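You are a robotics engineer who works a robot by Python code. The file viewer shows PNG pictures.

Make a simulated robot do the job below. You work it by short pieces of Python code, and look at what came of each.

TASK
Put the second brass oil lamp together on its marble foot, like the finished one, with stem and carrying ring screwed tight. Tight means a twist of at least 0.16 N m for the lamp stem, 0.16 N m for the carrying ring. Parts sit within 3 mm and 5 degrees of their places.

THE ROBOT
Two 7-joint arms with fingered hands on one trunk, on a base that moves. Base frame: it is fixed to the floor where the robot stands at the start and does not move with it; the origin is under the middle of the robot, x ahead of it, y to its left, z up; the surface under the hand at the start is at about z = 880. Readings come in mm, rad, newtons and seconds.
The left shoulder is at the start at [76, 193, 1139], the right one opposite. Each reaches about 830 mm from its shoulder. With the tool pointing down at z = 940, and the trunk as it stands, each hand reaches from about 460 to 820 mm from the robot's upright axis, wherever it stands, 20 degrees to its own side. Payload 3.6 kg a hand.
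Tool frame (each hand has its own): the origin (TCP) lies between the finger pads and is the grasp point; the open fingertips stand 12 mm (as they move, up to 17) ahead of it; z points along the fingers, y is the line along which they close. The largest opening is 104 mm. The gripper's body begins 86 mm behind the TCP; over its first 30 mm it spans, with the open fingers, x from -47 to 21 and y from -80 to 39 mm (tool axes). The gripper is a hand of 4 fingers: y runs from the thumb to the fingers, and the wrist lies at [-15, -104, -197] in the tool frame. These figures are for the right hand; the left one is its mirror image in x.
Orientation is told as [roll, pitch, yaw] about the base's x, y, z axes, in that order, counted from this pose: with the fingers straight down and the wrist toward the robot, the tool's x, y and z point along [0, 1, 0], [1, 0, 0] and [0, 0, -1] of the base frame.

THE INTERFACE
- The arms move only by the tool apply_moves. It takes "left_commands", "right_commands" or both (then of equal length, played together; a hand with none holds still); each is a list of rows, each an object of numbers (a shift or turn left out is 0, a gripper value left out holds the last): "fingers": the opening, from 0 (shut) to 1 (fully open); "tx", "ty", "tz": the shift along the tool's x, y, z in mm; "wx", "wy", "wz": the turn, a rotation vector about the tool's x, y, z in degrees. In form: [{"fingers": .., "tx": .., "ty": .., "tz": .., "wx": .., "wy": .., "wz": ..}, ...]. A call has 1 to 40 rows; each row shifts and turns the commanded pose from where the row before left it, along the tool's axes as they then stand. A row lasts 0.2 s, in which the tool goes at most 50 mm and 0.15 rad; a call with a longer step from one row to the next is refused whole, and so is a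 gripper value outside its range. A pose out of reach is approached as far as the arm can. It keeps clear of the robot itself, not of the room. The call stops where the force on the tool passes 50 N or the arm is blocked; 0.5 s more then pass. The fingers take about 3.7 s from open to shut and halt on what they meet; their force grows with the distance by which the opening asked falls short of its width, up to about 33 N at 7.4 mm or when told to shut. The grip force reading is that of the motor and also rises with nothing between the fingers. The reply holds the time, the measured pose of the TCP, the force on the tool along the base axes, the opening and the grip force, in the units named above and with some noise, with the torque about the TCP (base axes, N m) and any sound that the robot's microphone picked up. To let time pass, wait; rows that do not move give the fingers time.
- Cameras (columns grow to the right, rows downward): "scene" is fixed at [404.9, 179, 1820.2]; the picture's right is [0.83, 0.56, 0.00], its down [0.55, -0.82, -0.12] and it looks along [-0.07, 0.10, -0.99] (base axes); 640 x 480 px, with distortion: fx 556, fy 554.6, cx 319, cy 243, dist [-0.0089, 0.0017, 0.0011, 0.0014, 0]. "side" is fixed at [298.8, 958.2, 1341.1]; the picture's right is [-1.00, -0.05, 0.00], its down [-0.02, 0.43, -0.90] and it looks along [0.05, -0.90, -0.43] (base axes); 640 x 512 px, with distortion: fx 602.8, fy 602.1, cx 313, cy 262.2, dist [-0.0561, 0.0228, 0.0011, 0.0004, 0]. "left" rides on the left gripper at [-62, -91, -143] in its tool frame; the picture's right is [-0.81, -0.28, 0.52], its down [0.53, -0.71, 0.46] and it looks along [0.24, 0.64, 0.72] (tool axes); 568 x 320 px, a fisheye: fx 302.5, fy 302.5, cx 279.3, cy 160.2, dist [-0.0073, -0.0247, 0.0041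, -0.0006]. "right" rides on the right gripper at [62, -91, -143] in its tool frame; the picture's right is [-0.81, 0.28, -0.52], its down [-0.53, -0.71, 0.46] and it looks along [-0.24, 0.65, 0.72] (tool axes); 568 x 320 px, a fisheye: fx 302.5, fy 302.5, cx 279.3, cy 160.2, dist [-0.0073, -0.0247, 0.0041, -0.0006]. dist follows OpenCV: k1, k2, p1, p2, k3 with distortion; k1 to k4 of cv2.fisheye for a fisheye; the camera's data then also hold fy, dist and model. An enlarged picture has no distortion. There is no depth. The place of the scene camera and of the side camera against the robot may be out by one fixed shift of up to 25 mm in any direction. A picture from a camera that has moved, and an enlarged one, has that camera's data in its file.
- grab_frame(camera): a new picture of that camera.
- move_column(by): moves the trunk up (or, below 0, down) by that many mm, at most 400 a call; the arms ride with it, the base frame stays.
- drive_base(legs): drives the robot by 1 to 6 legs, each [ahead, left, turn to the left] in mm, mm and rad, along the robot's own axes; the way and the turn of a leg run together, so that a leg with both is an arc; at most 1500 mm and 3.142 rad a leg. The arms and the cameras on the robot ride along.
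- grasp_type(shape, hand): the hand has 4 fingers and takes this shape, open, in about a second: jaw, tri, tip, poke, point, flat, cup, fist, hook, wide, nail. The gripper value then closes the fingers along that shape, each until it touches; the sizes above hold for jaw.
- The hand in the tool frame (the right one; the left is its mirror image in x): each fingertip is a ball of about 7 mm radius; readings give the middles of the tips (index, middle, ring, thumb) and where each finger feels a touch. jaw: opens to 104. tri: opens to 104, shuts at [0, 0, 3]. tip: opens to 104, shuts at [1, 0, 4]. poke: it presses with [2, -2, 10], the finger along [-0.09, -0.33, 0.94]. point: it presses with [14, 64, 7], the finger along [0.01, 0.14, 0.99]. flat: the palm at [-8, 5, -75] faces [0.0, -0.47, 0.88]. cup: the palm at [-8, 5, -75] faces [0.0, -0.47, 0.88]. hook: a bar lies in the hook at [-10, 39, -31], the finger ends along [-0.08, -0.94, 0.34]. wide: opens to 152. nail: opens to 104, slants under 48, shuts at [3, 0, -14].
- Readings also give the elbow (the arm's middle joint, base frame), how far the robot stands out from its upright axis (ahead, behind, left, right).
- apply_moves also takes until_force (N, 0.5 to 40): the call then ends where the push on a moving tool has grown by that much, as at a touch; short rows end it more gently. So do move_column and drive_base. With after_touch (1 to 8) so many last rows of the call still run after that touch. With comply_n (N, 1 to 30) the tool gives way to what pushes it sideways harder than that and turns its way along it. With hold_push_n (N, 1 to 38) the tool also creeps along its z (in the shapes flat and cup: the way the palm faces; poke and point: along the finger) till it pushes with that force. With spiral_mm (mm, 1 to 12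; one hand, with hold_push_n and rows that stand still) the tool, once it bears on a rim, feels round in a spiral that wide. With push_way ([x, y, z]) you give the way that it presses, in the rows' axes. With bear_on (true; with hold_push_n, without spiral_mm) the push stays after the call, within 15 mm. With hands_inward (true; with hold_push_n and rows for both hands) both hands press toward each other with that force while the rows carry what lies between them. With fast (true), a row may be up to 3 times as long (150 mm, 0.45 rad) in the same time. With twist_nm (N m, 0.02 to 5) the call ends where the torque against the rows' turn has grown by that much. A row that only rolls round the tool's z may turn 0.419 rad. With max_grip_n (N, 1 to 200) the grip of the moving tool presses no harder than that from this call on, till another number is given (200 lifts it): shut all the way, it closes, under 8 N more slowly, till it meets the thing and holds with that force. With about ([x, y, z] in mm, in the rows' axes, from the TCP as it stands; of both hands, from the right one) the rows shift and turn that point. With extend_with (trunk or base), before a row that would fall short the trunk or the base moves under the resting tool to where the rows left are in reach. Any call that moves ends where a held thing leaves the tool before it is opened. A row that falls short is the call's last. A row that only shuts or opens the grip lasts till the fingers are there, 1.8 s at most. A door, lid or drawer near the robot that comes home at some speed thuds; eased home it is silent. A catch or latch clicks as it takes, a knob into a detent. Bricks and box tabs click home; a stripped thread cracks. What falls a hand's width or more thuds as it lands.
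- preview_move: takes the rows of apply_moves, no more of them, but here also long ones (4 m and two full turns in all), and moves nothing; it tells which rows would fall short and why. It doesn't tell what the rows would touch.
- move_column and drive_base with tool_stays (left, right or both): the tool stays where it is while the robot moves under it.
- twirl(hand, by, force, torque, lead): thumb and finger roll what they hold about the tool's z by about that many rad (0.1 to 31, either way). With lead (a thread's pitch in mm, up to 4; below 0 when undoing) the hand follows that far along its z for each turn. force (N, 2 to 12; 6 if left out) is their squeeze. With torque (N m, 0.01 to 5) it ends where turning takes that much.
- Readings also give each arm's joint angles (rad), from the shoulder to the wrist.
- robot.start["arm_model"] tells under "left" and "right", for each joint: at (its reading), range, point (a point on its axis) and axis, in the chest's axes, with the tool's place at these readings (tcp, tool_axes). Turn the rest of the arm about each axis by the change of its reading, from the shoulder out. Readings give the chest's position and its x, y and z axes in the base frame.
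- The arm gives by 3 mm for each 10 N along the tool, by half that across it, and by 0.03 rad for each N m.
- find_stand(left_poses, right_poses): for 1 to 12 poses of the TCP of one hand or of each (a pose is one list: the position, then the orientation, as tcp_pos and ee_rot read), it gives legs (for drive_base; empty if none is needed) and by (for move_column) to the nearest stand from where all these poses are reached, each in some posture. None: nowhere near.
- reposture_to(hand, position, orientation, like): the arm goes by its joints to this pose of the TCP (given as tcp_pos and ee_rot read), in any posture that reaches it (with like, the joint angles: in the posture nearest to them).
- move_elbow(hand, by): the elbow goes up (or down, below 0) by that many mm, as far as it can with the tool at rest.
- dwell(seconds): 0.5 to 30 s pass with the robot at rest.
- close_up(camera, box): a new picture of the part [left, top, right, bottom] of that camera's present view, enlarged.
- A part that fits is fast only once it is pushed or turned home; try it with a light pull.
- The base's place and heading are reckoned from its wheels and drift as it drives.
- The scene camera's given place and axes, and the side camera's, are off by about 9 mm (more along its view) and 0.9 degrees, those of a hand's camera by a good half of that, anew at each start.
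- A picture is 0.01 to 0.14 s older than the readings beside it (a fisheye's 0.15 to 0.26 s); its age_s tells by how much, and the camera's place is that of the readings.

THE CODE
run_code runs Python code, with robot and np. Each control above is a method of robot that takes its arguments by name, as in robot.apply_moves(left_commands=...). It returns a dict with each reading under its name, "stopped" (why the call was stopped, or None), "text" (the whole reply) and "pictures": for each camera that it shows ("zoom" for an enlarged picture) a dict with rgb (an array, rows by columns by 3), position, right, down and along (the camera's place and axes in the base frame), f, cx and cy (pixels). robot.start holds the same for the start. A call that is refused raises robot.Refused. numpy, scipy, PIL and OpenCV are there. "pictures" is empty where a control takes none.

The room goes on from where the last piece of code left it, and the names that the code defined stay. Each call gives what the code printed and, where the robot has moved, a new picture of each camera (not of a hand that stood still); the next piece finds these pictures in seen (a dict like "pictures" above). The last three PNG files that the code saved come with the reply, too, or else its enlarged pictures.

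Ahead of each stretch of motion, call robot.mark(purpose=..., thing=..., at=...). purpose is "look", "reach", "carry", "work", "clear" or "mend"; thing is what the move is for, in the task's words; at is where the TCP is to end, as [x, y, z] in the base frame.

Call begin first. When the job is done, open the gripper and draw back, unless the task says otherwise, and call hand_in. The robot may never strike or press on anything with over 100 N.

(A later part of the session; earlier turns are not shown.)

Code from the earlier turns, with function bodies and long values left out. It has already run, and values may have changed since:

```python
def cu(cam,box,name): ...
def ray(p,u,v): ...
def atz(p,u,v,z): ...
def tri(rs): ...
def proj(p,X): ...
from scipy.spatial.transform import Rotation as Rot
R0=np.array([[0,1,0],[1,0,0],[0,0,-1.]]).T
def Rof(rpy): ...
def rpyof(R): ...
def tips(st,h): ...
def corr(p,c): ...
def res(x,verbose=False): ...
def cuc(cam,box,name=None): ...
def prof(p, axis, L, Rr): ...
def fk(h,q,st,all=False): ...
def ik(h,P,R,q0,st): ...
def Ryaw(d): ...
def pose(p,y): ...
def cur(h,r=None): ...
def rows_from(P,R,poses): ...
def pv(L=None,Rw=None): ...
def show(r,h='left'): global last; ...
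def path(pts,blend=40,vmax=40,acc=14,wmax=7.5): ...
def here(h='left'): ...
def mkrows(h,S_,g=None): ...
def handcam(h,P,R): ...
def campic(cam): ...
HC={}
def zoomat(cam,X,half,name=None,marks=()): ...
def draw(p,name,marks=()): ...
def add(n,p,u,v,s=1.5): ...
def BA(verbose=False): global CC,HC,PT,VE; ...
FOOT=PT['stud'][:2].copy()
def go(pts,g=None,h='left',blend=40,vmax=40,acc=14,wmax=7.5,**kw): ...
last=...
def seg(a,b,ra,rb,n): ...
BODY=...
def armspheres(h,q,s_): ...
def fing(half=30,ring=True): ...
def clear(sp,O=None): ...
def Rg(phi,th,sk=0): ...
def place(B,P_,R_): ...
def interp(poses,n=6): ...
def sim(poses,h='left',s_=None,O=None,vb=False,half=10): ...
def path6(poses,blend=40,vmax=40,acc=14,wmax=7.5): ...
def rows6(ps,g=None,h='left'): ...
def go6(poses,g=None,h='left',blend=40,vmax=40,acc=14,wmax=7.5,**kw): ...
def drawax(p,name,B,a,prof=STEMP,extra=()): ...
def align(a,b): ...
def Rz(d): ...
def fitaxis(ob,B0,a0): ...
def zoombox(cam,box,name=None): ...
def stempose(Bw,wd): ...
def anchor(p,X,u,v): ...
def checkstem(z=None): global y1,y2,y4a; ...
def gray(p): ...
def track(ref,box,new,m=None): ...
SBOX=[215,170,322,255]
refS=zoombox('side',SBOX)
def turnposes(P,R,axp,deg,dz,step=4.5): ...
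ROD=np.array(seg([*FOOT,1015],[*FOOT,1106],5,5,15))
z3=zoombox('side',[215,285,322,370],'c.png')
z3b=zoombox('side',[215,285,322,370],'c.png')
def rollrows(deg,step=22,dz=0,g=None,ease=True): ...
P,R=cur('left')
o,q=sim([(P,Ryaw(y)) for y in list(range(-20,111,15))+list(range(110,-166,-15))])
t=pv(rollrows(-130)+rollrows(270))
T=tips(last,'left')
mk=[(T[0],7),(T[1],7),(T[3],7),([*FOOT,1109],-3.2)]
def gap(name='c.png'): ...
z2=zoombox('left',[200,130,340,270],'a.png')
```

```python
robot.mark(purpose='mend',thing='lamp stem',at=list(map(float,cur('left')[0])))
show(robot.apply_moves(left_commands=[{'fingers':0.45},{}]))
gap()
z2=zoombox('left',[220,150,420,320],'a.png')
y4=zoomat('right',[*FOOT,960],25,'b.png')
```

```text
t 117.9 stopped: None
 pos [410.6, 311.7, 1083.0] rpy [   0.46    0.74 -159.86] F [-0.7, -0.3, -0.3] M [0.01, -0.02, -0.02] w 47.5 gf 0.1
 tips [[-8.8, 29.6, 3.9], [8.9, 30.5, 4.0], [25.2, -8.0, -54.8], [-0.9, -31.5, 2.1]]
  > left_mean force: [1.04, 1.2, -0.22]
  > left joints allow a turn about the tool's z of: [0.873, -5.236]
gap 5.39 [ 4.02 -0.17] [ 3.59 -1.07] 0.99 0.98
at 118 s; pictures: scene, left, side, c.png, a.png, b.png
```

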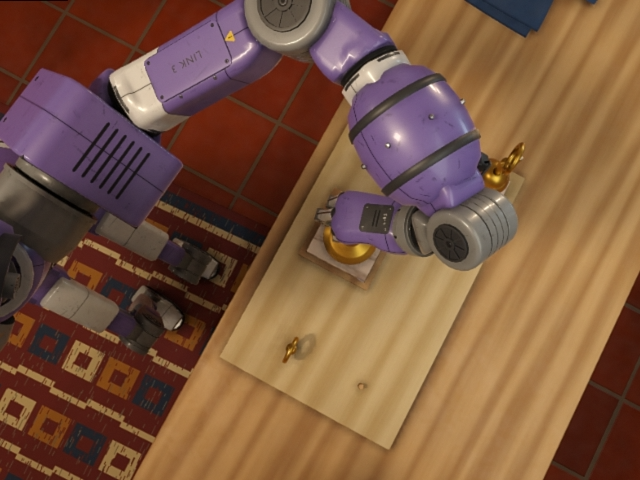

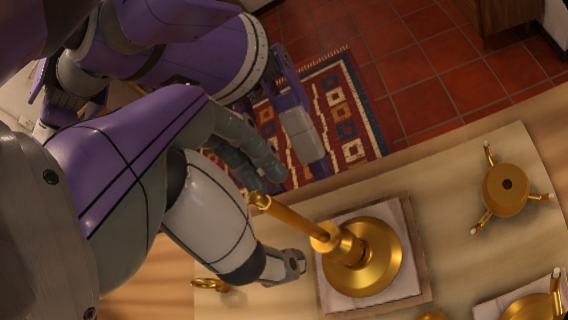

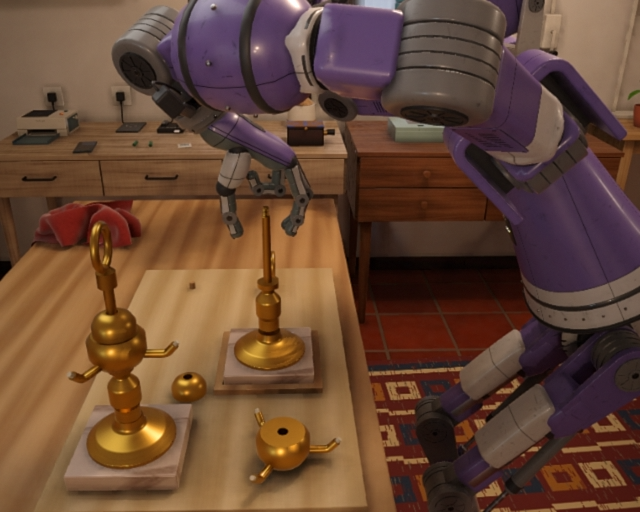

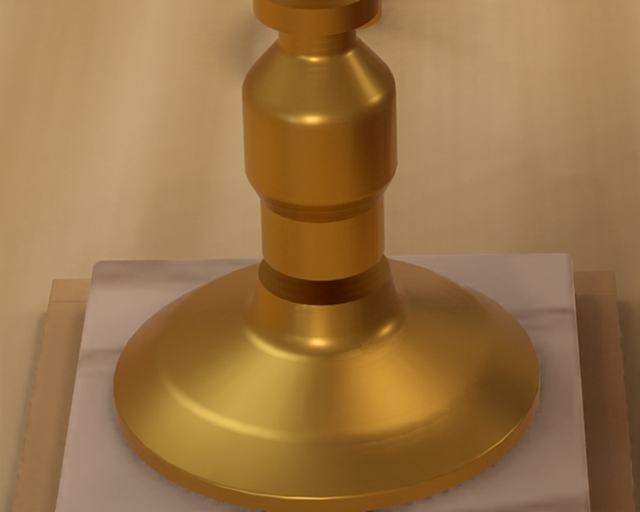

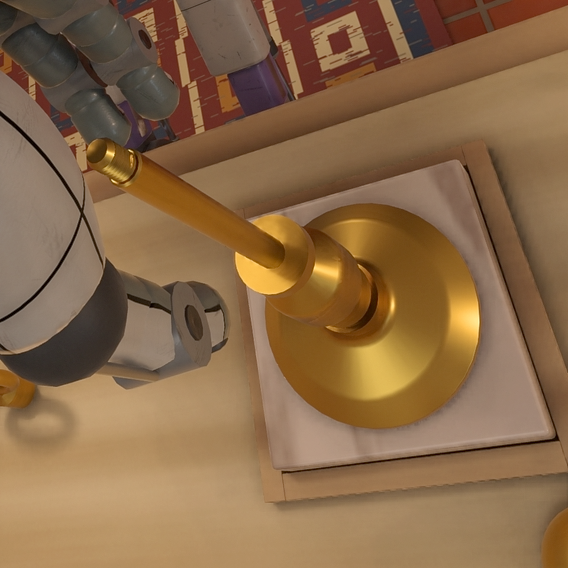

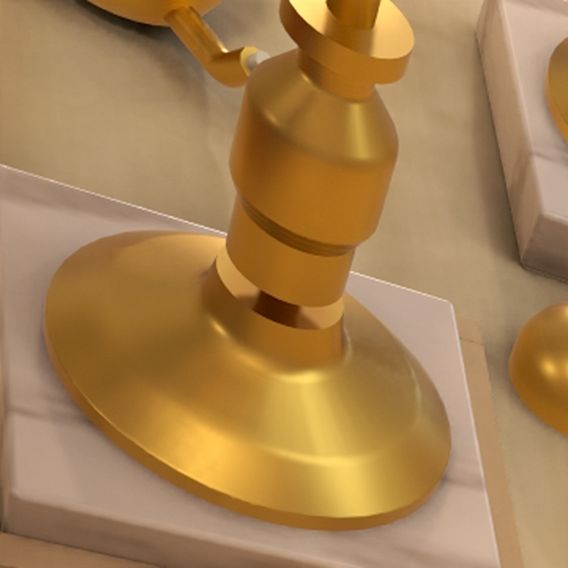

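```python
AX=FOOT+[-0.2,-0.3]
Gt=np.array([0.3,-0.5,2.5])
def bp(wd,z,tau=27,off=(0,0)):
    R_=Rot.from_euler('x',-tau,degrees=True).as_matrix()@R0; w=R_@[15,-104,-197]
    R_=Rz(wd-np.degrees(np.arctan2(w[1],w[0])))@R_
    return np.r_[AX+np.array(off),z]-R_@Gt,R_
print(bp(100,977)[1].T@[0,0,1])
def prof1(total,step,ramp=2.5):
    n=1
    while True:
        v=np.array([min(step,step*(i+1)/ramp,step*(n-i)/ramp) for i in range(n)])
        if v.sum()>=abs(total): break
        n+=1
    return np.cumsum(v)/v.sum()
def sm(x): x=np.clip(x,0,1); return x*x*(3-2*x)
P,R=cur('left'); w=R@[15,-104,-197]; wd0=np.degrees(np.arctan2(w[1],w[0]));print(wd0)
for W in(230,245,260,275):
    ps=[bp(wd0+(W-wd0)*u,1082-105*sm((u-0.38)/0.6),27*sm((u-0.1)/0.5)) for u in prof1(W-wd0,13)]
    st_=[bp(W-(W-88)*u,977) for u in prof1(W-88,15)]
    print(W,len(ps),len(st_),pv(rows6(ps+st_)))
W=260
ps=[bp(wd0+(W-wd0)*u,1082-105*sm((u-0.38)/0.6),27*sm((u-0.1)/0.5)) for u in prof1(W-wd0,13)]
st_=[bp(W-(W-88)*u,972) for u in prof1(W-88,15)]
o,q=sim(ps+st_,half=31,vb=True)
o2,q=sim(ps+st_,half=31,O=ROD);print(np.round(o2[:,1]),np.round(o2[:,2]))
```

```text
[-0.45  0.   -0.89]
12.605809688352155
230 19 12 left hand would fall short: row 14, 15, 16, 17, 18, 19, 20, 21, 22, 23, 24 (row 14: joint 4 at its end (1 is at the shoulder); short by 11.0 mm and 0.157 rad; another posture of the arm reaches the last pose; with extend_with the robot looks for a place from which the rows are in reach)
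245 20 13 left hand would fall short: row 14, 15, 16, 17, 18, 19, 20, 21, 22, 23, 24, 25, 26, 27 (row 14: joint 4 at its end (1 is at the shoulder); short by 11.0 mm and 0.157 rad; another posture of the arm reaches the last pose; with extend_with the robot looks for a place from which the rows are in reach)
260 21 14 left hand would fall short: row 14, 15, 16, 17, 18, 19, 20, 21, 22, 23, 24, 25, 26, 27, 28, 29 (row 14: joint 4 at its end (1 is at the shoulder); short by 11.0 mm and 0.157 rad; another posture of the arm reaches the last pose; with extend_with the robot looks for a place from which the rows are in reach)
275 22 15 left hand would fall short: row 14, 15, 16, 17, 18, 19, 20, 21, 22, 23, 24, 25, 26, 27, 28, 29, 30, 31 (row 14: joint 4 at its end (1 is at the shoulder); short by 10.0 mm and 0.157 rad; another posture of the arm reaches the last pose; with extend_with the robot looks for a place from which the rows are in reach)
[ 408.  309. 1084.] err 0.0 c 100 (14,9) cf 142 low 1108 [-0.3   2.21  0.83  1.51  2.51 -1.93 -2.2 ] [ 233.  431. 1285.]
[ 408.  308. 1084.] err 0.0 c 106 (14,9) cf 138 low 1108 [-0.27  2.17  0.81  1.52  2.55 -1.87 -2.06] [ 223.  439. 1282.]
[ 408.  308. 1085.] err 0.0 c 113 (0,9) cf 136 low 1108 [-0.23  2.11  0.78  1.54  2.58 -1.77 -1.88] [ 207.  450. 1277.]
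[ 408.  308. 1085.] err 0.0 c 109 (0,9) cf 136 low 1108 [-0.16  2.05  0.74  1.59  2.58 -1.66 -1.66] [ 190.  461. 1271.]
[ 408.  308. 1085.] err 0.0 c 109 (0,9) cf 139 low 1108 [-0.08  1.98  0.68  1.64  2.56 -1.54 -1.38] [ 170.  472. 1263.]
[ 408.  308. 1085.] err 0.0 c 114 (0,9) cf 145 low 1108 [ 0.01  1.9   0.63  1.71  2.5  -1.43 -1.06] [ 149.  483. 1250.]
[ 409.  308. 1085.] err 0.0 c 115 (7,9) cf 152 low 1108 [ 0.12  1.8   0.58  1.79  2.38 -1.33 -0.7 ] [ 127.  493. 1229.]
[ 409.  308. 1084.] err 0.0 c 118 (8,9) cf 142 low 1108 [ 0.22  1.67  0.59  1.88  2.2  -1.29 -0.3 ] [ 109.  502. 1194.]
[ 409.  309. 1083.] err 0.0 c 115 (10,9) cf 124 low 1100 [ 0.24  1.51  0.66  1.99  1.98 -1.31  0.1 ] [  95.  506. 1152.]
[ 409.  309. 1077.] err 0.0 c 108 (10,9) cf 113 low 1062 [ 0.23  1.38  0.75  2.12  1.77 -1.33  0.46] [  82.  503. 1114.]
[ 409.  309. 1069.] err 0.0 c 110 (10,9) cf 112 low 1035 [ 0.2   1.29  0.81  2.25  1.57 -1.36  0.79] [  71.  499. 1087.]
[ 408.  309. 1058.] err 0.0 c 120 (10,9) cf 110 low 1021 [ 0.17  1.23  0.82  2.38  1.37 -1.41  1.09] [  64.  495. 1073.]
[ 408.  310. 1045.] err 0.0 c 127 (10,11) cf 105 low 1023 [ 0.15  1.25  0.78  2.49  1.18 -1.48  1.4 ] [  64.  495. 1075.]
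[ 408.  309. 1032.] err 12.0 c 123 (10,11) cf 106 low 1076 [-0.52  1.44  1.29  2.51  1.1  -1.4   1.77] [  65.  506. 1144.]
[ 408.  309. 1018.] err 21.8 c 124 (10,11) cf 112 low 1065 [-1.15  1.58  1.85  2.51  1.03 -1.57  2.09] [ 105.  505. 1163.]
[ 408.  309. 1006.] err 22.6 c 133 (6,11) cf 116 low 1052 [-1.15  1.75  1.8   2.51  0.98 -1.84  2.39] [ 156.  495. 1157.]
[407. 309. 995.] err 13.8 c 145 (6,11) cf 121 low 1037 [-0.99  1.89  1.54  2.51  0.99 -2.01  2.74] [ 196.  481. 1166.]
[407. 309. 986.] err 11.0 c 150 (6,11) cf 130 low 1029 [-0.78  1.95  1.27  2.5   1.07 -2.01  3.  ] [ 210.  473. 1189.]
[407. 309. 981.] err 40.9 c 133 (6,11) cf 140 low 1028 [-0.82  1.94  1.34  2.38  1.16 -2.01  3.  ] [ 209.  474. 1185.]
[407. 309. 979.] err 64.5 c 121 (6,11) cf 148 low 1030 [-0.8   1.96  1.33  2.27  1.26 -2.01  3.  ] [ 213.  471. 1189.]
[407. 308. 979.] err 76.0 c 115 (6,11) cf 152 low 1033 [-0.76  1.98  1.29  2.2   1.32 -2.01  3.  ] [ 218.  468. 1195.]
[407. 309. 974.] err 63.7 c 120 (6,11) cf 149 low 1025 [-0.85  1.95  1.36  2.28  1.23 -2.01  3.  ] [ 212.  473. 1182.]
[407. 309. 974.] err 38.0 c 134 (6,11) cf 140 low 1021 [-0.88  1.93  1.37  2.4   1.12 -2.01  3.  ] [ 209.  475. 1177.]
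[407. 309. 974.] err 5.9 c 151 (6,11) cf 129 low 1016 [-0.85  1.95  1.29  2.51  1.   -2.01  3.  ] [ 212.  473. 1179.]
[407. 309. 974.] err 17.4 c 136 (6,11) cf 122 low 1016 [-1.15  1.85  1.63  2.51  0.88 -1.95  2.66] [ 187.  485. 1149.]
[408. 309. 974.] err 25.2 c 118 (6,11) cf 117 low 1018 [-1.15  1.68  1.65  2.51  0.86 -1.66  2.34] [ 136.  500. 1154.]
[408. 309. 974.] err 21.4 c 107 (10,11) cf 115 low 1017 [-1.15  1.5   1.63  2.51  0.87 -1.33  2.03] [  79.  506. 1159.]
[408. 309. 974.] err 7.7 c 104 (10,11) cf 107 low 1016 [-1.15  1.37  1.59  2.51  0.9  -1.06  1.75] [  38.  505. 1161.]
[408. 309. 974.] err 0.0 c 100 (10,11) cf 100 low 1015 [-1.15  1.31  1.58  2.45  1.06 -0.85  1.4 ] [  19.  502. 1163.]
[409. 309. 974.] err 0.0 c 92 (10,11) cf 95 low 1015 [-1.14  1.31  1.58  2.33  1.39 -0.74  0.92] [  20.  502. 1162.]
[409. 309. 974.] err 0.0 c 90 (10,11) cf 98 low 1015 [-1.1   1.35  1.55  2.19  1.74 -0.76  0.43] [  34.  504. 1158.]
[409. 309. 974.] err 0.0 c 89 (9,11) cf 105 low 1015 [-1.07  1.43  1.53  2.05  2.   -0.87  0.03] [  58.  506. 1156.]
[409. 309. 974.] err 0.0 c 81 (7,11) cf 112 low 1015 [-1.06  1.53  1.52  1.91  2.18 -1.01 -0.28] [  88.  506. 1156.]
[409. 309. 974.] err 0.0 c 60 (0,9) cf 122 low 1015 [-1.06  1.61  1.52  1.8   2.27 -1.15 -0.47] [ 115.  504. 1156.]
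[409. 309. 974.] err 0.0 c 46 (0,9) cf 125 low 1015 [-1.06  1.66  1.53  1.74  2.3  -1.22 -0.56] [ 129.  501. 1156.]
[ 38.  38.  38.  38.  38.  39.  39.  39.  39.  37.  34.  28.  22.  17.   9.   0.   3.  12.  -1. -17. -22. -16.   1.  13.  -0.   0.  11.  16.  16.
  16.  16.  15.  15.  15.  15.] [18. 18. 18. 18. 18. 18. 18. 18. 19. 19. 19. 19. 19. 19. 19. 21. 26. 28. 29. 29. 29. 30. 30. 30. 30. 30. 30. 30. 30. 30. 29. 29. 29. 29. 29.]
at 118 s; pictures: scene, side
```

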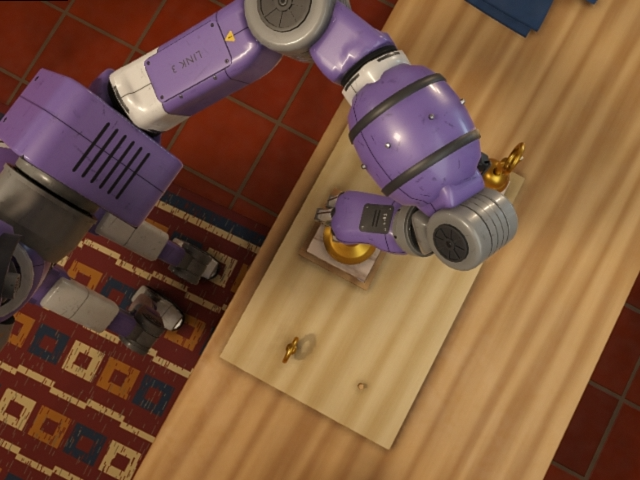

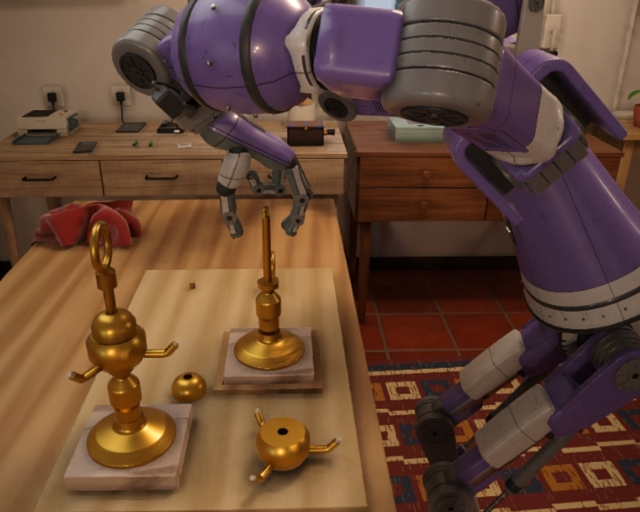

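```python
q0=np.array([-0.3,1.4,1.1,2.1,1.7,-1.0,0.5])
for dx,dy in[(-50,0),(-80,0),(-120,0),(-50,-80),(-80,-60),(-20,-120),(-50,-120),(-80,-100)]:
    s_=dict(last); s_['chest position']=np.array(last['chest position'])+[dx,dy,0]
    qm,e=ik('left',*bp(130,975,25),q0,s_); ok=[];cl=[]
    for sg in(1,-1):
        q=qm
        for wd in range(130,310 if sg>0 else 80,5*sg):
            q,e=ik('left',*bp(wd,975,25),q,s_)
            if e>0.5: break
            sp=armspheres('left',q,s_);ok.append(wd);cl.append((clear(sp)[0],clear(sp[len(BODY):],ROD)[0]))
    print(dx,dy,min(ok),max(ok),np.min(cl,axis=0))
print(last['text'])
```

```text
-50 0 85 235 [41.3  68.47]
-80 0 85 240 [41.3  66.49]
-120 0 85 245 [41.3 69.9]
-50 -80 85 250 [41.3  70.22]
-80 -60 85 250 [41.3  69.34]
-20 -120 85 255 [41.3  71.64]
-50 -120 85 255 [41.3  76.33]
-80 -100 85 255 [41.3  76.13]
time_s: 117.9
left_tcp_pos: [410.6, 311.7, 1083.0]
left_ee_rot: [0.008, 0.013, -2.79]
left_ft_force: [-0.7, -0.3, -0.3]
left_mean force: [1.04, 1.2, -0.22]
left_moment: [0.01, -0.02, -0.02]
left_gripper_width: 47.5
left_gripper_force: 0.1
left_shape: tri
left_fingertips: [[-8.8, 29.6, 3.9], [8.9, 30.5, 4.0], [25.2, -8.0, -54.8], [-0.9, -31.5, 2.1]]
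left_joint angles: [-0.311, 2.225, 0.846, 1.517, 2.473, -1.955, -2.288]
left_elbow: [235.5, 428.1, 1287.8]
right_tcp_pos: [445.8, -128.7, 1156.2]
right_ee_rot: [-0.009, -0.009, 1.032]
right_ft_force: [0.1, 0.4, -1.1]
right_mean force: [0.37, -0.05, 0.05]
right_moment: [0.01, -0.03, -0.01]
right_gripper_width: 103.7
right_gripper_force: 0.0
right_shape: jaw
right_fingertips: [[6.1, 58.1, 2.9], [-11.2, 58.9, 4.1], [-28.3, 58.5, -0.2], [0.0, -59.1, 1.8]]
right_joint angles: [1.822, 0.679, -0.485, 1.955, -1.534, 1.85, -3.011]
right_elbow: [320.8, -377.4, 1118.9]
left joints allow a turn about the tool's z of: [0.873, -5.236]
trunk travel left (down, up): [-391.0, 145.0]
robot x, y, heading: [-0.3, -2.3, -0.002]
stands out: [570.0, 261.0, 502.0, 455.0]
chest position: [54.9, 0.6, 1167.3]
chest axes: [[0.8748, 0.0, -0.4844], [0.0, 1.0, 0.0], [0.4844, 0.0, 0.8748]]
at 118 s; pictures: none, as the robot has not moved
```

```python
robot.mark(purpose='reach',thing='lamp stem',at=[*AX,979])
ps=[bp(wd0+(135-wd0)*u,1082,25*sm((u-0.2)/0.8)) for u in prof1(135-wd0,14)]
t=pv(rows6(ps));print(t)
if t.startswith('every'):
    show(robot.apply_moves(left_commands=rows6(ps,0.5),fast=True))
    if not last['stopped']:
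        zb=zoombox('left',[200,60,460,320],'a.png')
        show(robot.drive_base(legs=[[-60,-60,0]],tool_stays='left')); print(last['robot x, y, heading'],last['chest position'],last['left_joint angles'])
mk=[([*AX,1108.7],-3.2),([*AX,1012.7],-13),([*AX,915.3],-46)]
draw(zb,'a.png',mk)
z2=zoombox('left',[200,60,460,320]);draw(z2,'b.png',mk)
T=tips(last,'left')
z1=zoomat('side',[*FOOT,1100],60,'c.png',mk+[(t,7) for t in T])
```

```text
every row is in reach
t 120.6 stopped: None
 pos [408.5, 305.5, 1086.8] rpy [-24.69   0.46  -2.12] F [0.5, 0.1, 0.4] M [0.02, 0.03, -0.01] w 51.6 gf 0.1
 tips [[-8.6, 32.9, 3.8], [8.7, 33.1, 3.8], [25.2, -8.0, -54.8], [1.6, -33.5, 1.8]]
  > left joints allow a turn about the tool's z of: [2.094, -3.142]
t 123.0 stopped: None
 pos [406.0, 304.6, 1085.0] rpy [-24.81   0.57  -2.41] F [0.8, -0.9, 1.1] M [0.0, 0.0, 0.01] w 51.6 gf 0.0
 tips [[-8.6, 32.9, 3.8], [8.7, 33.1, 3.8], [25.2, -8.0, -54.8], [1.6, -33.5, 1.8]]
[-60.1, -61.2, -0.001] [-6.5, -60.9, 1166.7] [0.419, 1.545, 0.44, 1.817, 1.852, -1.199, 0.356]
at 123 s; pictures: scene, right, left, side, a.png, b.png, c.png
```

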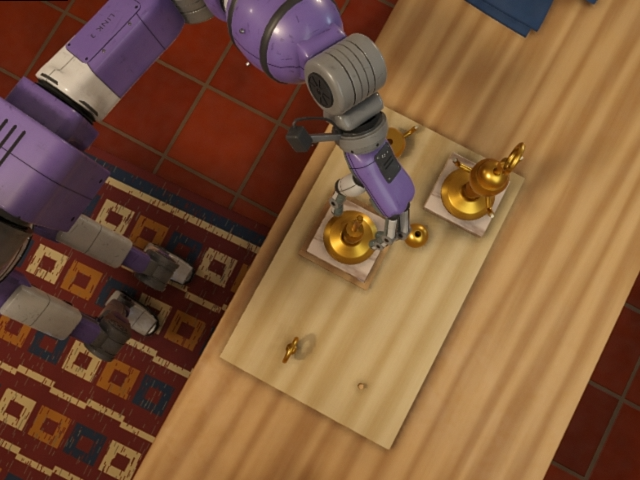

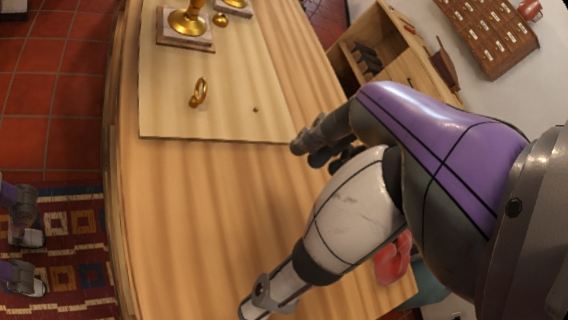

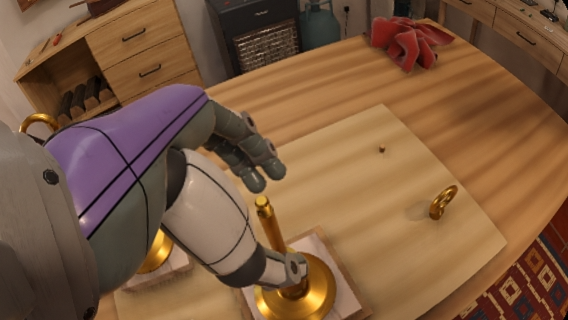

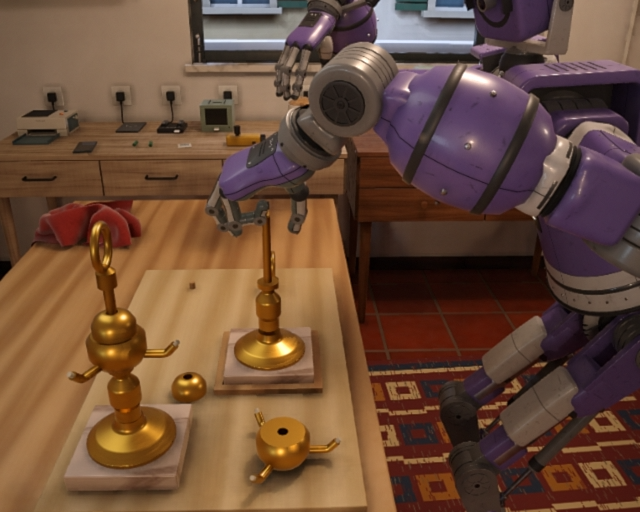

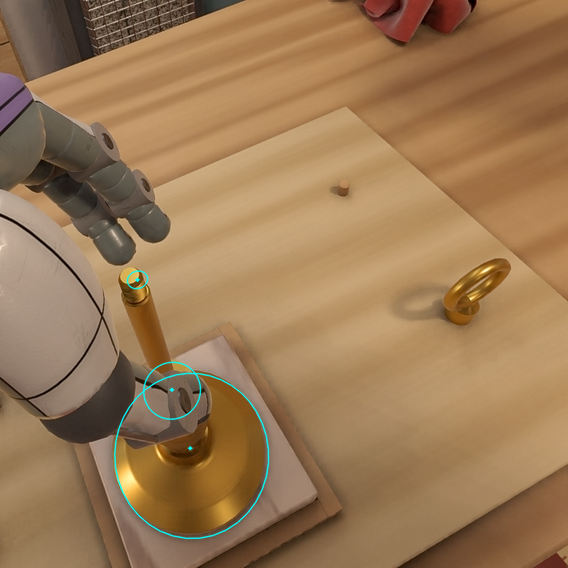

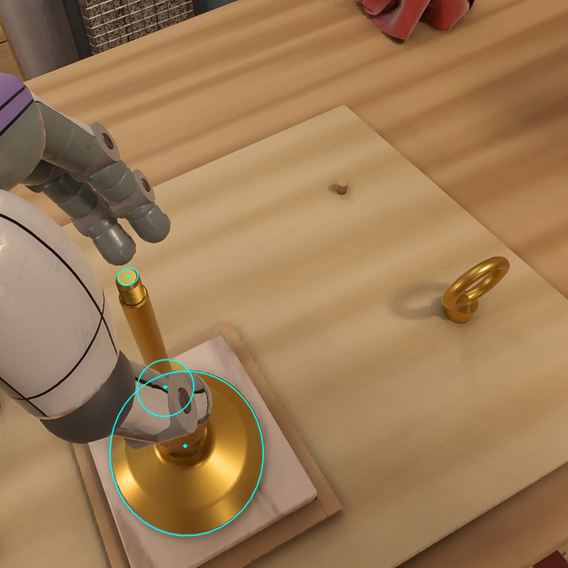

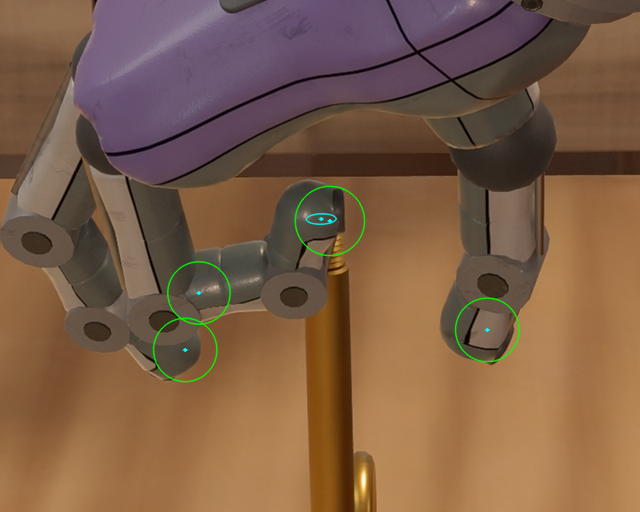

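```python
HC['left'][:3]=HC['left'][:3]+[0.76,-2.0,1.5]
T=tips(last,'left')
z2=zoombox('left',[215,140,325,290]);draw(z2,'a.png',[(t,7) for t in T[[0,1,3]]]+[([*AX,1108.7],-3.2)])
y1=zoomat('scene',[*FOOT,1080],45);draw(y1,'b.png',[(t,7) for t in T[[0,1,3]]]+[([*AX,1108.7],-3.2),([*AX,915.3],-46)])
```

```text
at 123 s; pictures: a.png, b.png
```

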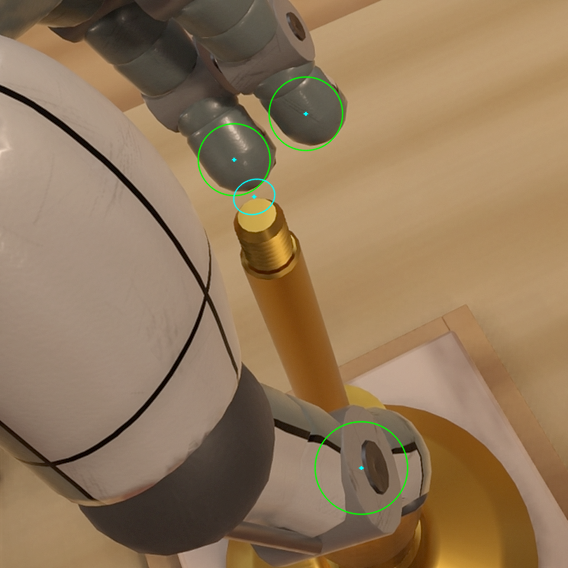

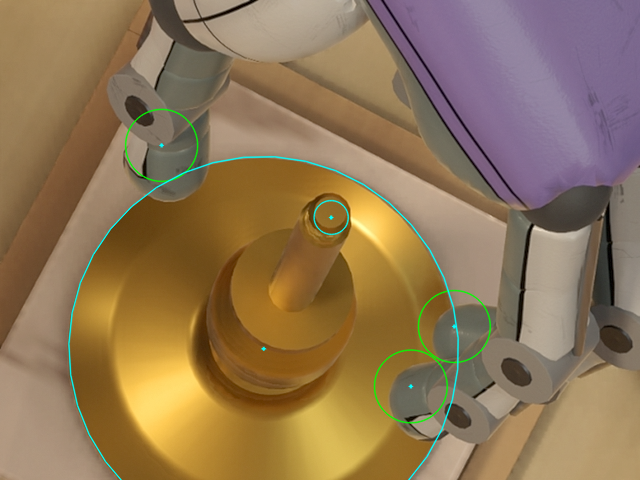

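```python
OFF=np.array([2.9,-0.2,0]); AX=np.array([404.8,308.8])
ROD=np.array(seg([*AX,1015],[*AX,1106],5,5,15))
TAU=25
def wdnow():
    w=cur('left')[1]@[15,-104,-197]; return np.degrees(np.arctan2(w[1],w[0]))%360
best=None
for W in(230,235,240,245,250):
    ps=[bp(135+(W-135)*u,1082-105.5*u,TAU) for u in prof1(W-135,11)]
    st_=[bp(W-(W-87)*u,971,TAU) for u in prof1(W-87,15)]
    t=pv(rows6(ps+st_+st_[::-1][1:]+[bp(W,971,TAU)]));print(W,len(ps),len(st_),t)
    if t.startswith('every'): best=(W,ps,st_)
W,ps,st_=best
o,q=sim(ps+st_,half=33);o2,q=sim(ps+st_,half=33,O=ROD);print(W,o.min(0),o2.min(0),o[:,0].max())
```

```text
230 11 12 every row is in reach
235 11 12 every row is in reach
240 12 12 every row is in reach
245 12 13 every row is in reach
250 13 13 every row is in reach
250 [   0.     48.64   98.27 1014.77] [   0.     10.76   20.5  1014.77] 3.1738029383992803
at 123 s; pictures: scene, side
```

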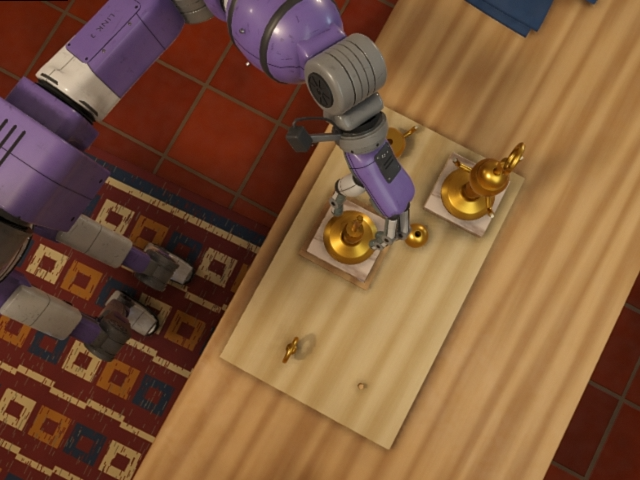

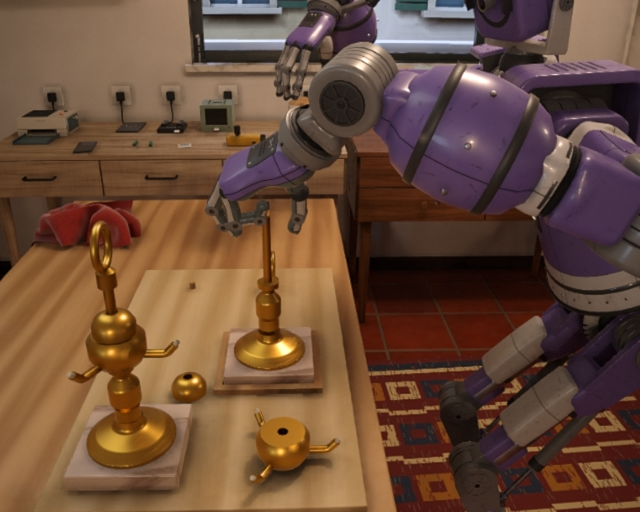

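```python
W=240;TAU=26
ps=[bp(135+(W-135)*u,1082-105.5*u,TAU) for u in prof1(W-135,8.2,2)]
robot.mark(purpose='reach',thing='lamp stem',at=list(map(float,ps[-1][0])))
show(robot.apply_moves(left_commands=rows6(ps))); print(last['left_joint angles'],wdnow())
def lookbulb(zb=947.7):
    global z1,z2,y1
    T=tips(last,'left'); P,R=cur('left'); print('grip pt',P+R@Gt)
    z2=zoombox('left',[190,100,390,300]);draw(z2,'a.png',[(t,7) for t in T[[0,1,3]]]+[([*AX,zb+65],-13),([*AX,zb+38],-16)])
    z1=zoomat('side',[*FOOT,1010],90,'b.png',[(t+OFF,7) for t in T[[0,1,3]]])
lookbulb(); gap()
```

```text
t 126.3 stopped: None
 pos [404.4, 309.0, 979.7] rpy [-26.07  -0.29 103.82] F [0.6, -1.1, -0.4] M [-0.02, 0.01, 0.04] w 51.6 gf 0.0
 tips [[-8.6, 32.9, 3.8], [8.7, 33.1, 3.8], [25.2, -8.0, -54.8], [1.6, -33.5, 1.8]]
  > left joints allow a turn about the tool's z of: [5.76, 0.0]
[-0.393, 2.087, 0.745, 2.199, 1.134, -1.749, 3.011] 240.162639023625
grip pt [405.32 308.72 977.32]
gap 5.29 [4.06 0.26] [ 3.74 -1.04] 0.45 0.77
at 126 s; pictures: scene, left, side, a.png, b.png, c.png
```

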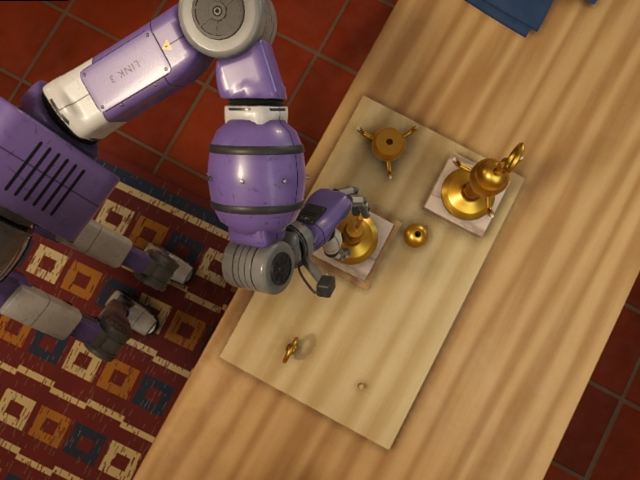

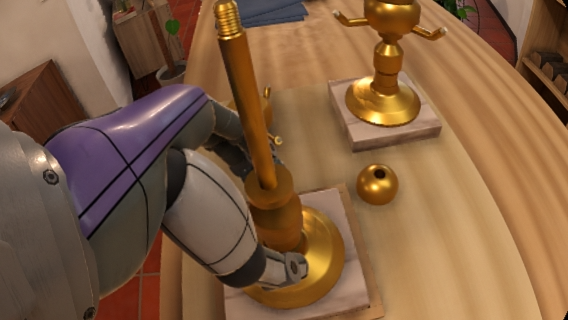

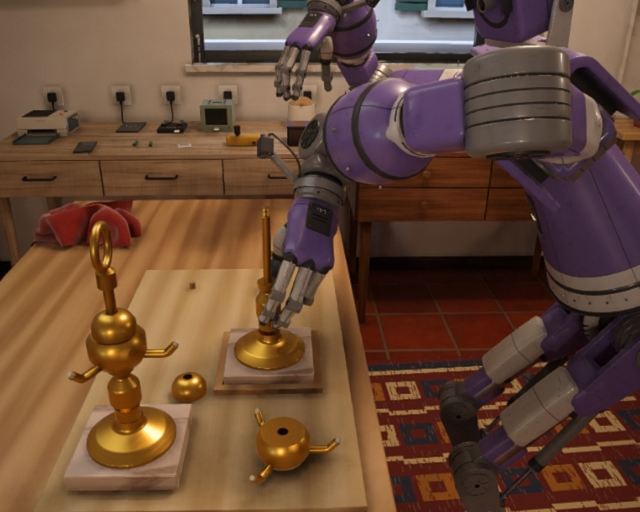

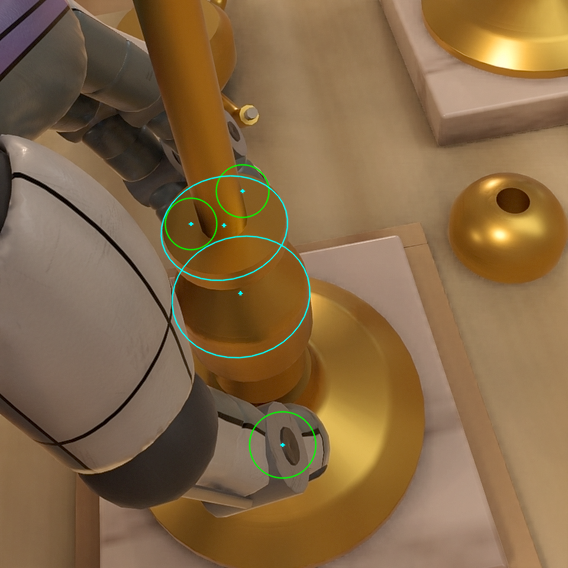

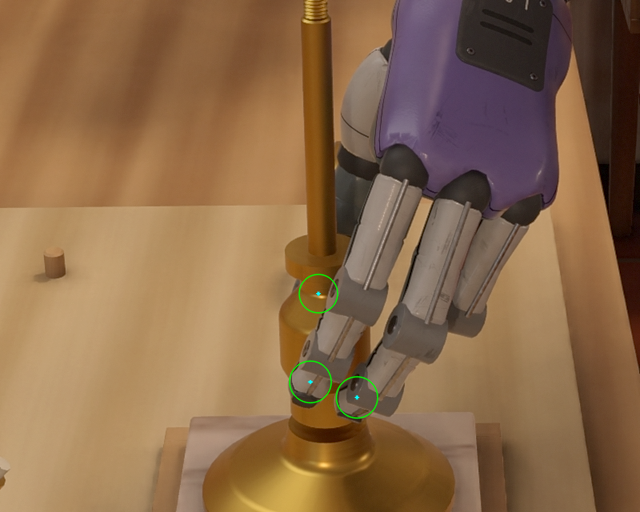

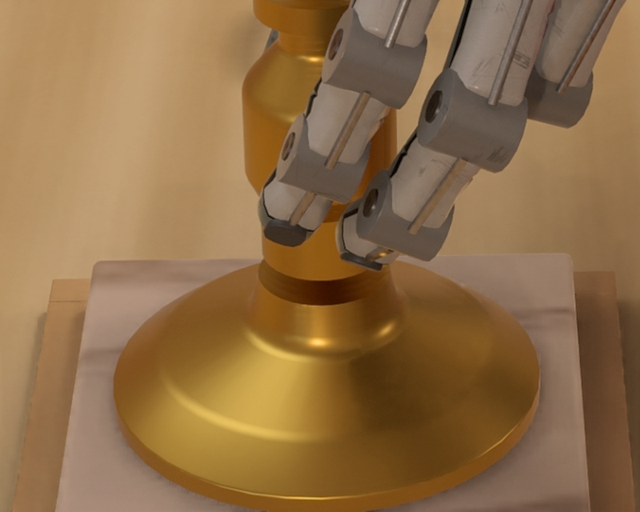

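```python
def arc(w0,w1,dz,step,ramp=2,g=None):
    ps=[bp(w0+(w1-w0)*u,977+dz*u,TAU) for u in prof1(w1-w0,step,ramp)]
    rows=rows_from(*bp(w0,977,TAU),ps)
    if g is not None:
        for r_ in rows: r_['fingers']=g
    return rows
def brief(r):
    global last; last=r
    print('t',r['time_s'],r['stopped'] or '','pos',r['left_tcp_pos'],'wd %.1f'%wdnow(),'F',r['left_ft_force'],'M',r['left_moment'],'w',r['left_gripper_width'],'gf',r['left_gripper_force'],[l for l in r['text'].split('\n') if 'sound' in l or 'heard' in l or 'reach' in l])
    return r
top0=zoombox('side',SBOX); d0,_=track(refS,(276,212,334,310),top0); print(d0,_)
def sunk():
    z=zoombox('side',SBOX); d,c=track(refS,(276,212,334,310),z); s=(d[1]-d0[1])/4.8
    print('  sunk %.2f gap %.2f'%(s,5.35-s),d,round(c,2)); return 5.35-s
robot.mark(purpose='work',thing='lamp stem',at=[*AX,974])
show(robot.apply_moves(left_commands=[{'fingers':0},{},{},{}],max_grip_n=14))
show(robot.apply_moves(left_commands=arc(240,88,-0.6,8.2),twist_nm=0.2))
z2=zoombox('left',[190,100,390,300],'a.png'); y4=zoomat('right',[*AX,960],25,'b.png')
if not last['stopped']:
    brief(robot.apply_moves(left_commands=[{'fingers':0.42}]+arc(88,238,0,14),fast=True))
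    sunk(); gap()
```

```text
[0.12 1.18] 0.9738108515739441
t 128.6 stopped: None
 pos [404.5, 308.7, 979.3] rpy [-25.95  -0.29 103.76] F [-0.2, 0.3, -0.6] M [0.01, 0.01, 0.01] w 25.4 gf 9.7
 tips [[-8.4, 19.5, 4.0], [9.4, 20.9, 3.4], [25.4, -4.3, -65.1], [-0.1, -19.5, 3.0]]
  > left_mean force: [0.08, 0.25, 0.11]
  > left_touch: [[-6.2, 15.4, 2.2], [7.5, 16.0, 5.7], -, [-0.5, -15.3, 2.4]]
  > left joints allow a turn about the tool's z of: [5.76, 0.0]
t 133.2 stopped: None
 pos [406.5, 308.9, 978.1] rpy [-25.55   0.   -48.24] F [-3.9, 2.1, 0.5] M [-0.02, 0.0, 0.02] w 23.6 gf 14.0
 tips [[-7.7, 18.2, 3.6], [8.8, 19.0, 3.6], [24.8, -3.9, -65.3], [-0.9, -21.1, 3.2]]
  > left_touch: [[-5.6, 13.8, 3.0], [8.2, 14.9, 4.4], -, [-1.6, -16.1, 3.4]]
  > left joints allow a turn about the tool's z of: [0.873, -3.316]
t 138.0  pos [404.2, 307.9, 977.8] wd 238.3 F [0.2, 0.3, -0.4] M [0.0, 0.03, 0.02] w 41.8 gf 0.2 []
  sunk 0.70 gap 4.65 [-5.15  4.52] 0.94
gap 4.80 [-1.86  2.74] [-1.39 -0.65] 0.52 0.76
at 138 s; pictures: scene, left, side, a.png, b.png, c.png
```

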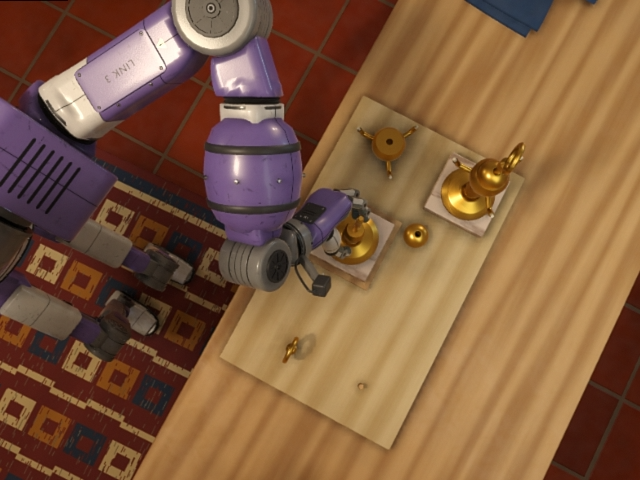

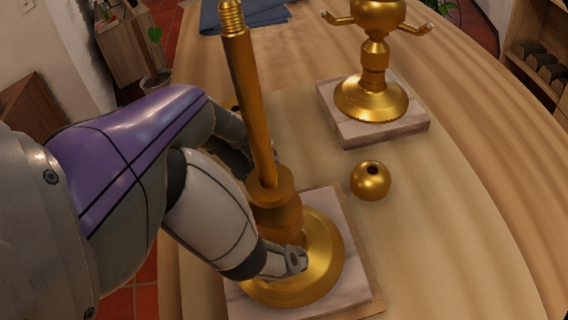

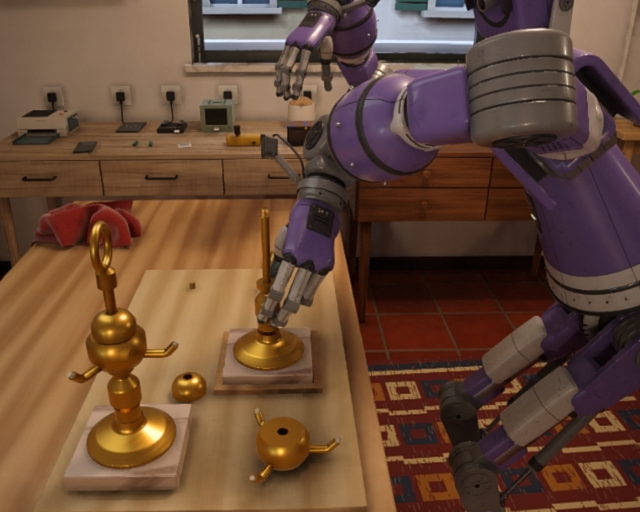

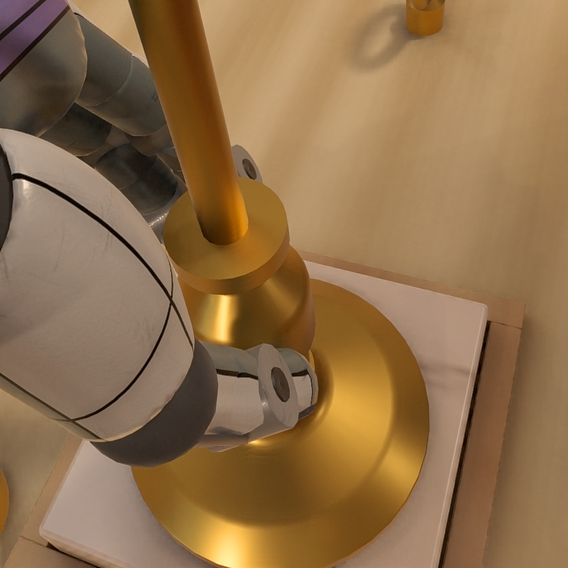

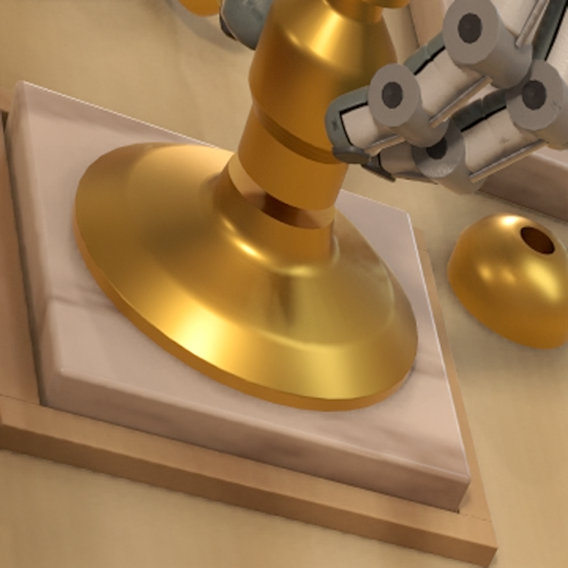

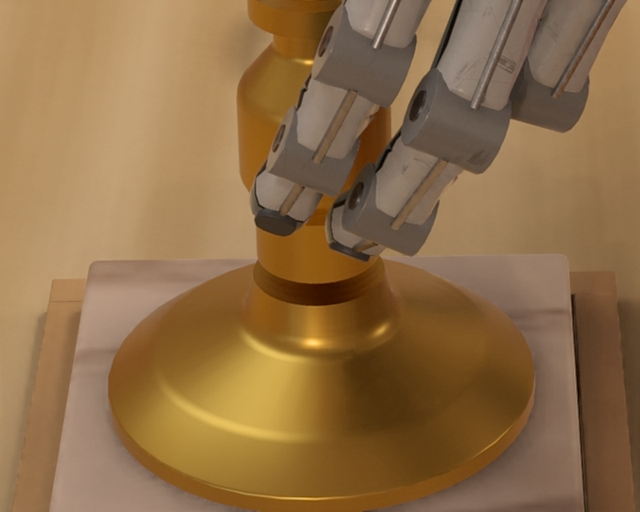

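```python
def offw(w): return np.array([-1.0,0.5])*np.clip((238-w)/150,0,1)
def arc(w0,w1,dz,step,ramp=2,g=None):
    ps=[bp(w0+(w1-w0)*u,977+dz*u,TAU,offw(w0+(w1-w0)*u)) for u in prof1(w1-w0,step,ramp)]
    rows=rows_from(*bp(w0,977,TAU,offw(w0)),ps)
    if g is not None:
        for r_ in rows: r_['fingers']=g
    return rows
g_=4.7
for k in range(6):
    brief(robot.apply_moves(left_commands=[{'fingers':0},{},{}],max_grip_n=14))
    if last['stopped'] or not 20<last['left_gripper_width']<32: break
    brief(robot.apply_moves(left_commands=arc(238,88,-0.62,8.4),twist_nm=0.14))
    if last['stopped']: break
    brief(robot.apply_moves(left_commands=[{'fingers':0.41}]+arc(88,238,0,15),fast=True))
    if last['stopped']: break
    g_=sunk()
    if g_<1.1: break
lookbulb(942.3+g_); gap()
```

```text
t 139.8  pos [405.2, 307.5, 977.9] wd 237.9 F [-1.7, 1.0, -0.6] M [0.02, -0.01, 0.0] w 22.8 gf 13.4 []
t 144.0  pos [407.4, 309.5, 977.8] wd 87.7 F [0.4, 3.3, -0.1] M [0.05, 0.0, 0.03] w 22.2 gf 14.2 []
t 147.9  pos [405.8, 307.8, 977.4] wd 238.0 F [-0.1, 0.0, 0.2] M [0.02, 0.02, -0.01] w 40.3 gf 0.1 []
  sunk 1.27 gap 4.08 [-5.35  7.25] 0.95
t 149.8  pos [405.4, 307.9, 977.3] wd 238.1 F [-1.8, 1.4, 0.1] M [-0.01, -0.01, -0.02] w 26.2 gf 14.0 []
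t 154.1  pos [406.4, 308.2, 976.7] wd 88.4 F [-1.1, 4.8, -0.3] M [0.02, 0.03, 0.04] w 25.0 gf 14.1 []
t 158.7  pos [405.1, 307.2, 979.1] wd 237.8 F [0.6, 0.3, 0.3] M [0.03, -0.01, 0.02] w 42.9 gf 0.0 []
  sunk 1.79 gap 3.56 [-5.09  9.78] 0.97
t 160.6  pos [405.0, 307.6, 978.6] wd 237.9 F [-0.8, 1.8, -0.1] M [0.0, 0.01, 0.01] w 26.3 gf 12.4 []
t 165.1  pos [406.7, 309.1, 975.4] wd 88.2 F [-2.1, 2.5, 0.2] M [0.0, 0.04, 0.02] w 25.2 gf 14.4 []
t 168.8  pos [405.5, 308.8, 975.8] wd 238.1 F [-0.5, 0.1, 0.0] M [0.01, 0.0, 0.04] w 42.3 gf 0.0 []
  sunk 2.41 gap 2.94 [-5.11 12.76] 0.97
t 170.7  pos [405.9, 307.8, 975.2] wd 238.2 F [0.6, 2.4, 0.4] M [0.0, 0.0, 0.01] w 24.9 gf 13.6 []
t 175.1  pos [406.7, 308.1, 976.1] wd 88.1 F [-1.6, 4.3, 0.0] M [0.03, 0.0, 0.0] w 22.2 gf 14.0 []
t 178.7  pos [405.7, 305.9, 977.1] wd 237.6 F [0.4, -0.3, -0.5] M [-0.01, 0.0, -0.02] w 42.9 gf 0.0 []
  sunk 3.03 gap 2.32 [-5.04 15.7 ] 0.96
t 180.6  pos [404.2, 308.5, 976.7] wd 237.6 F [-0.7, 2.7, 0.2] M [0.04, -0.02, 0.01] w 24.9 gf 14.1 []
t 184.7  pos [406.8, 309.2, 975.8] wd 88.4 F [-3.3, 2.8, 1.3] M [0.1, 0.0, 0.03] w 23.3 gf 14.4 []
t 189.4  pos [405.9, 306.4, 974.4] wd 237.9 F [0.3, 0.7, 0.3] M [-0.04, -0.02, 0.01] w 41.8 gf 0.0 []
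  sunk 3.63 gap 1.72 [-4.94 18.59] 0.95
t 191.3  pos [406.7, 309.0, 974.6] wd 237.9 F [1.0, 3.7, -1.2] M [0.06, 0.04, 0.01] w 25.4 gf 14.5 []
t 195.5  pos [406.6, 309.0, 974.3] wd 88.6 F [-2.7, 1.3, 0.3] M [-0.03, -0.01, 0.05] w 23.4 gf 13.9 []
t 199.2  pos [406.6, 306.7, 975.5] wd 238.0 F [-0.3, -0.4, 0.6] M [-0.04, 0.04, 0.0] w 42.3 gf 0.1 []
  sunk 4.24 gap 1.11 [-4.94 21.52] 0.94
grip pt [407.53 306.39 973.13]
gap 2.78 [-1.91  9.97] [-1.5  -2.01] 0.5 0.75
at 199 s; pictures: scene, left, side, a.png, b.png, c.png
```

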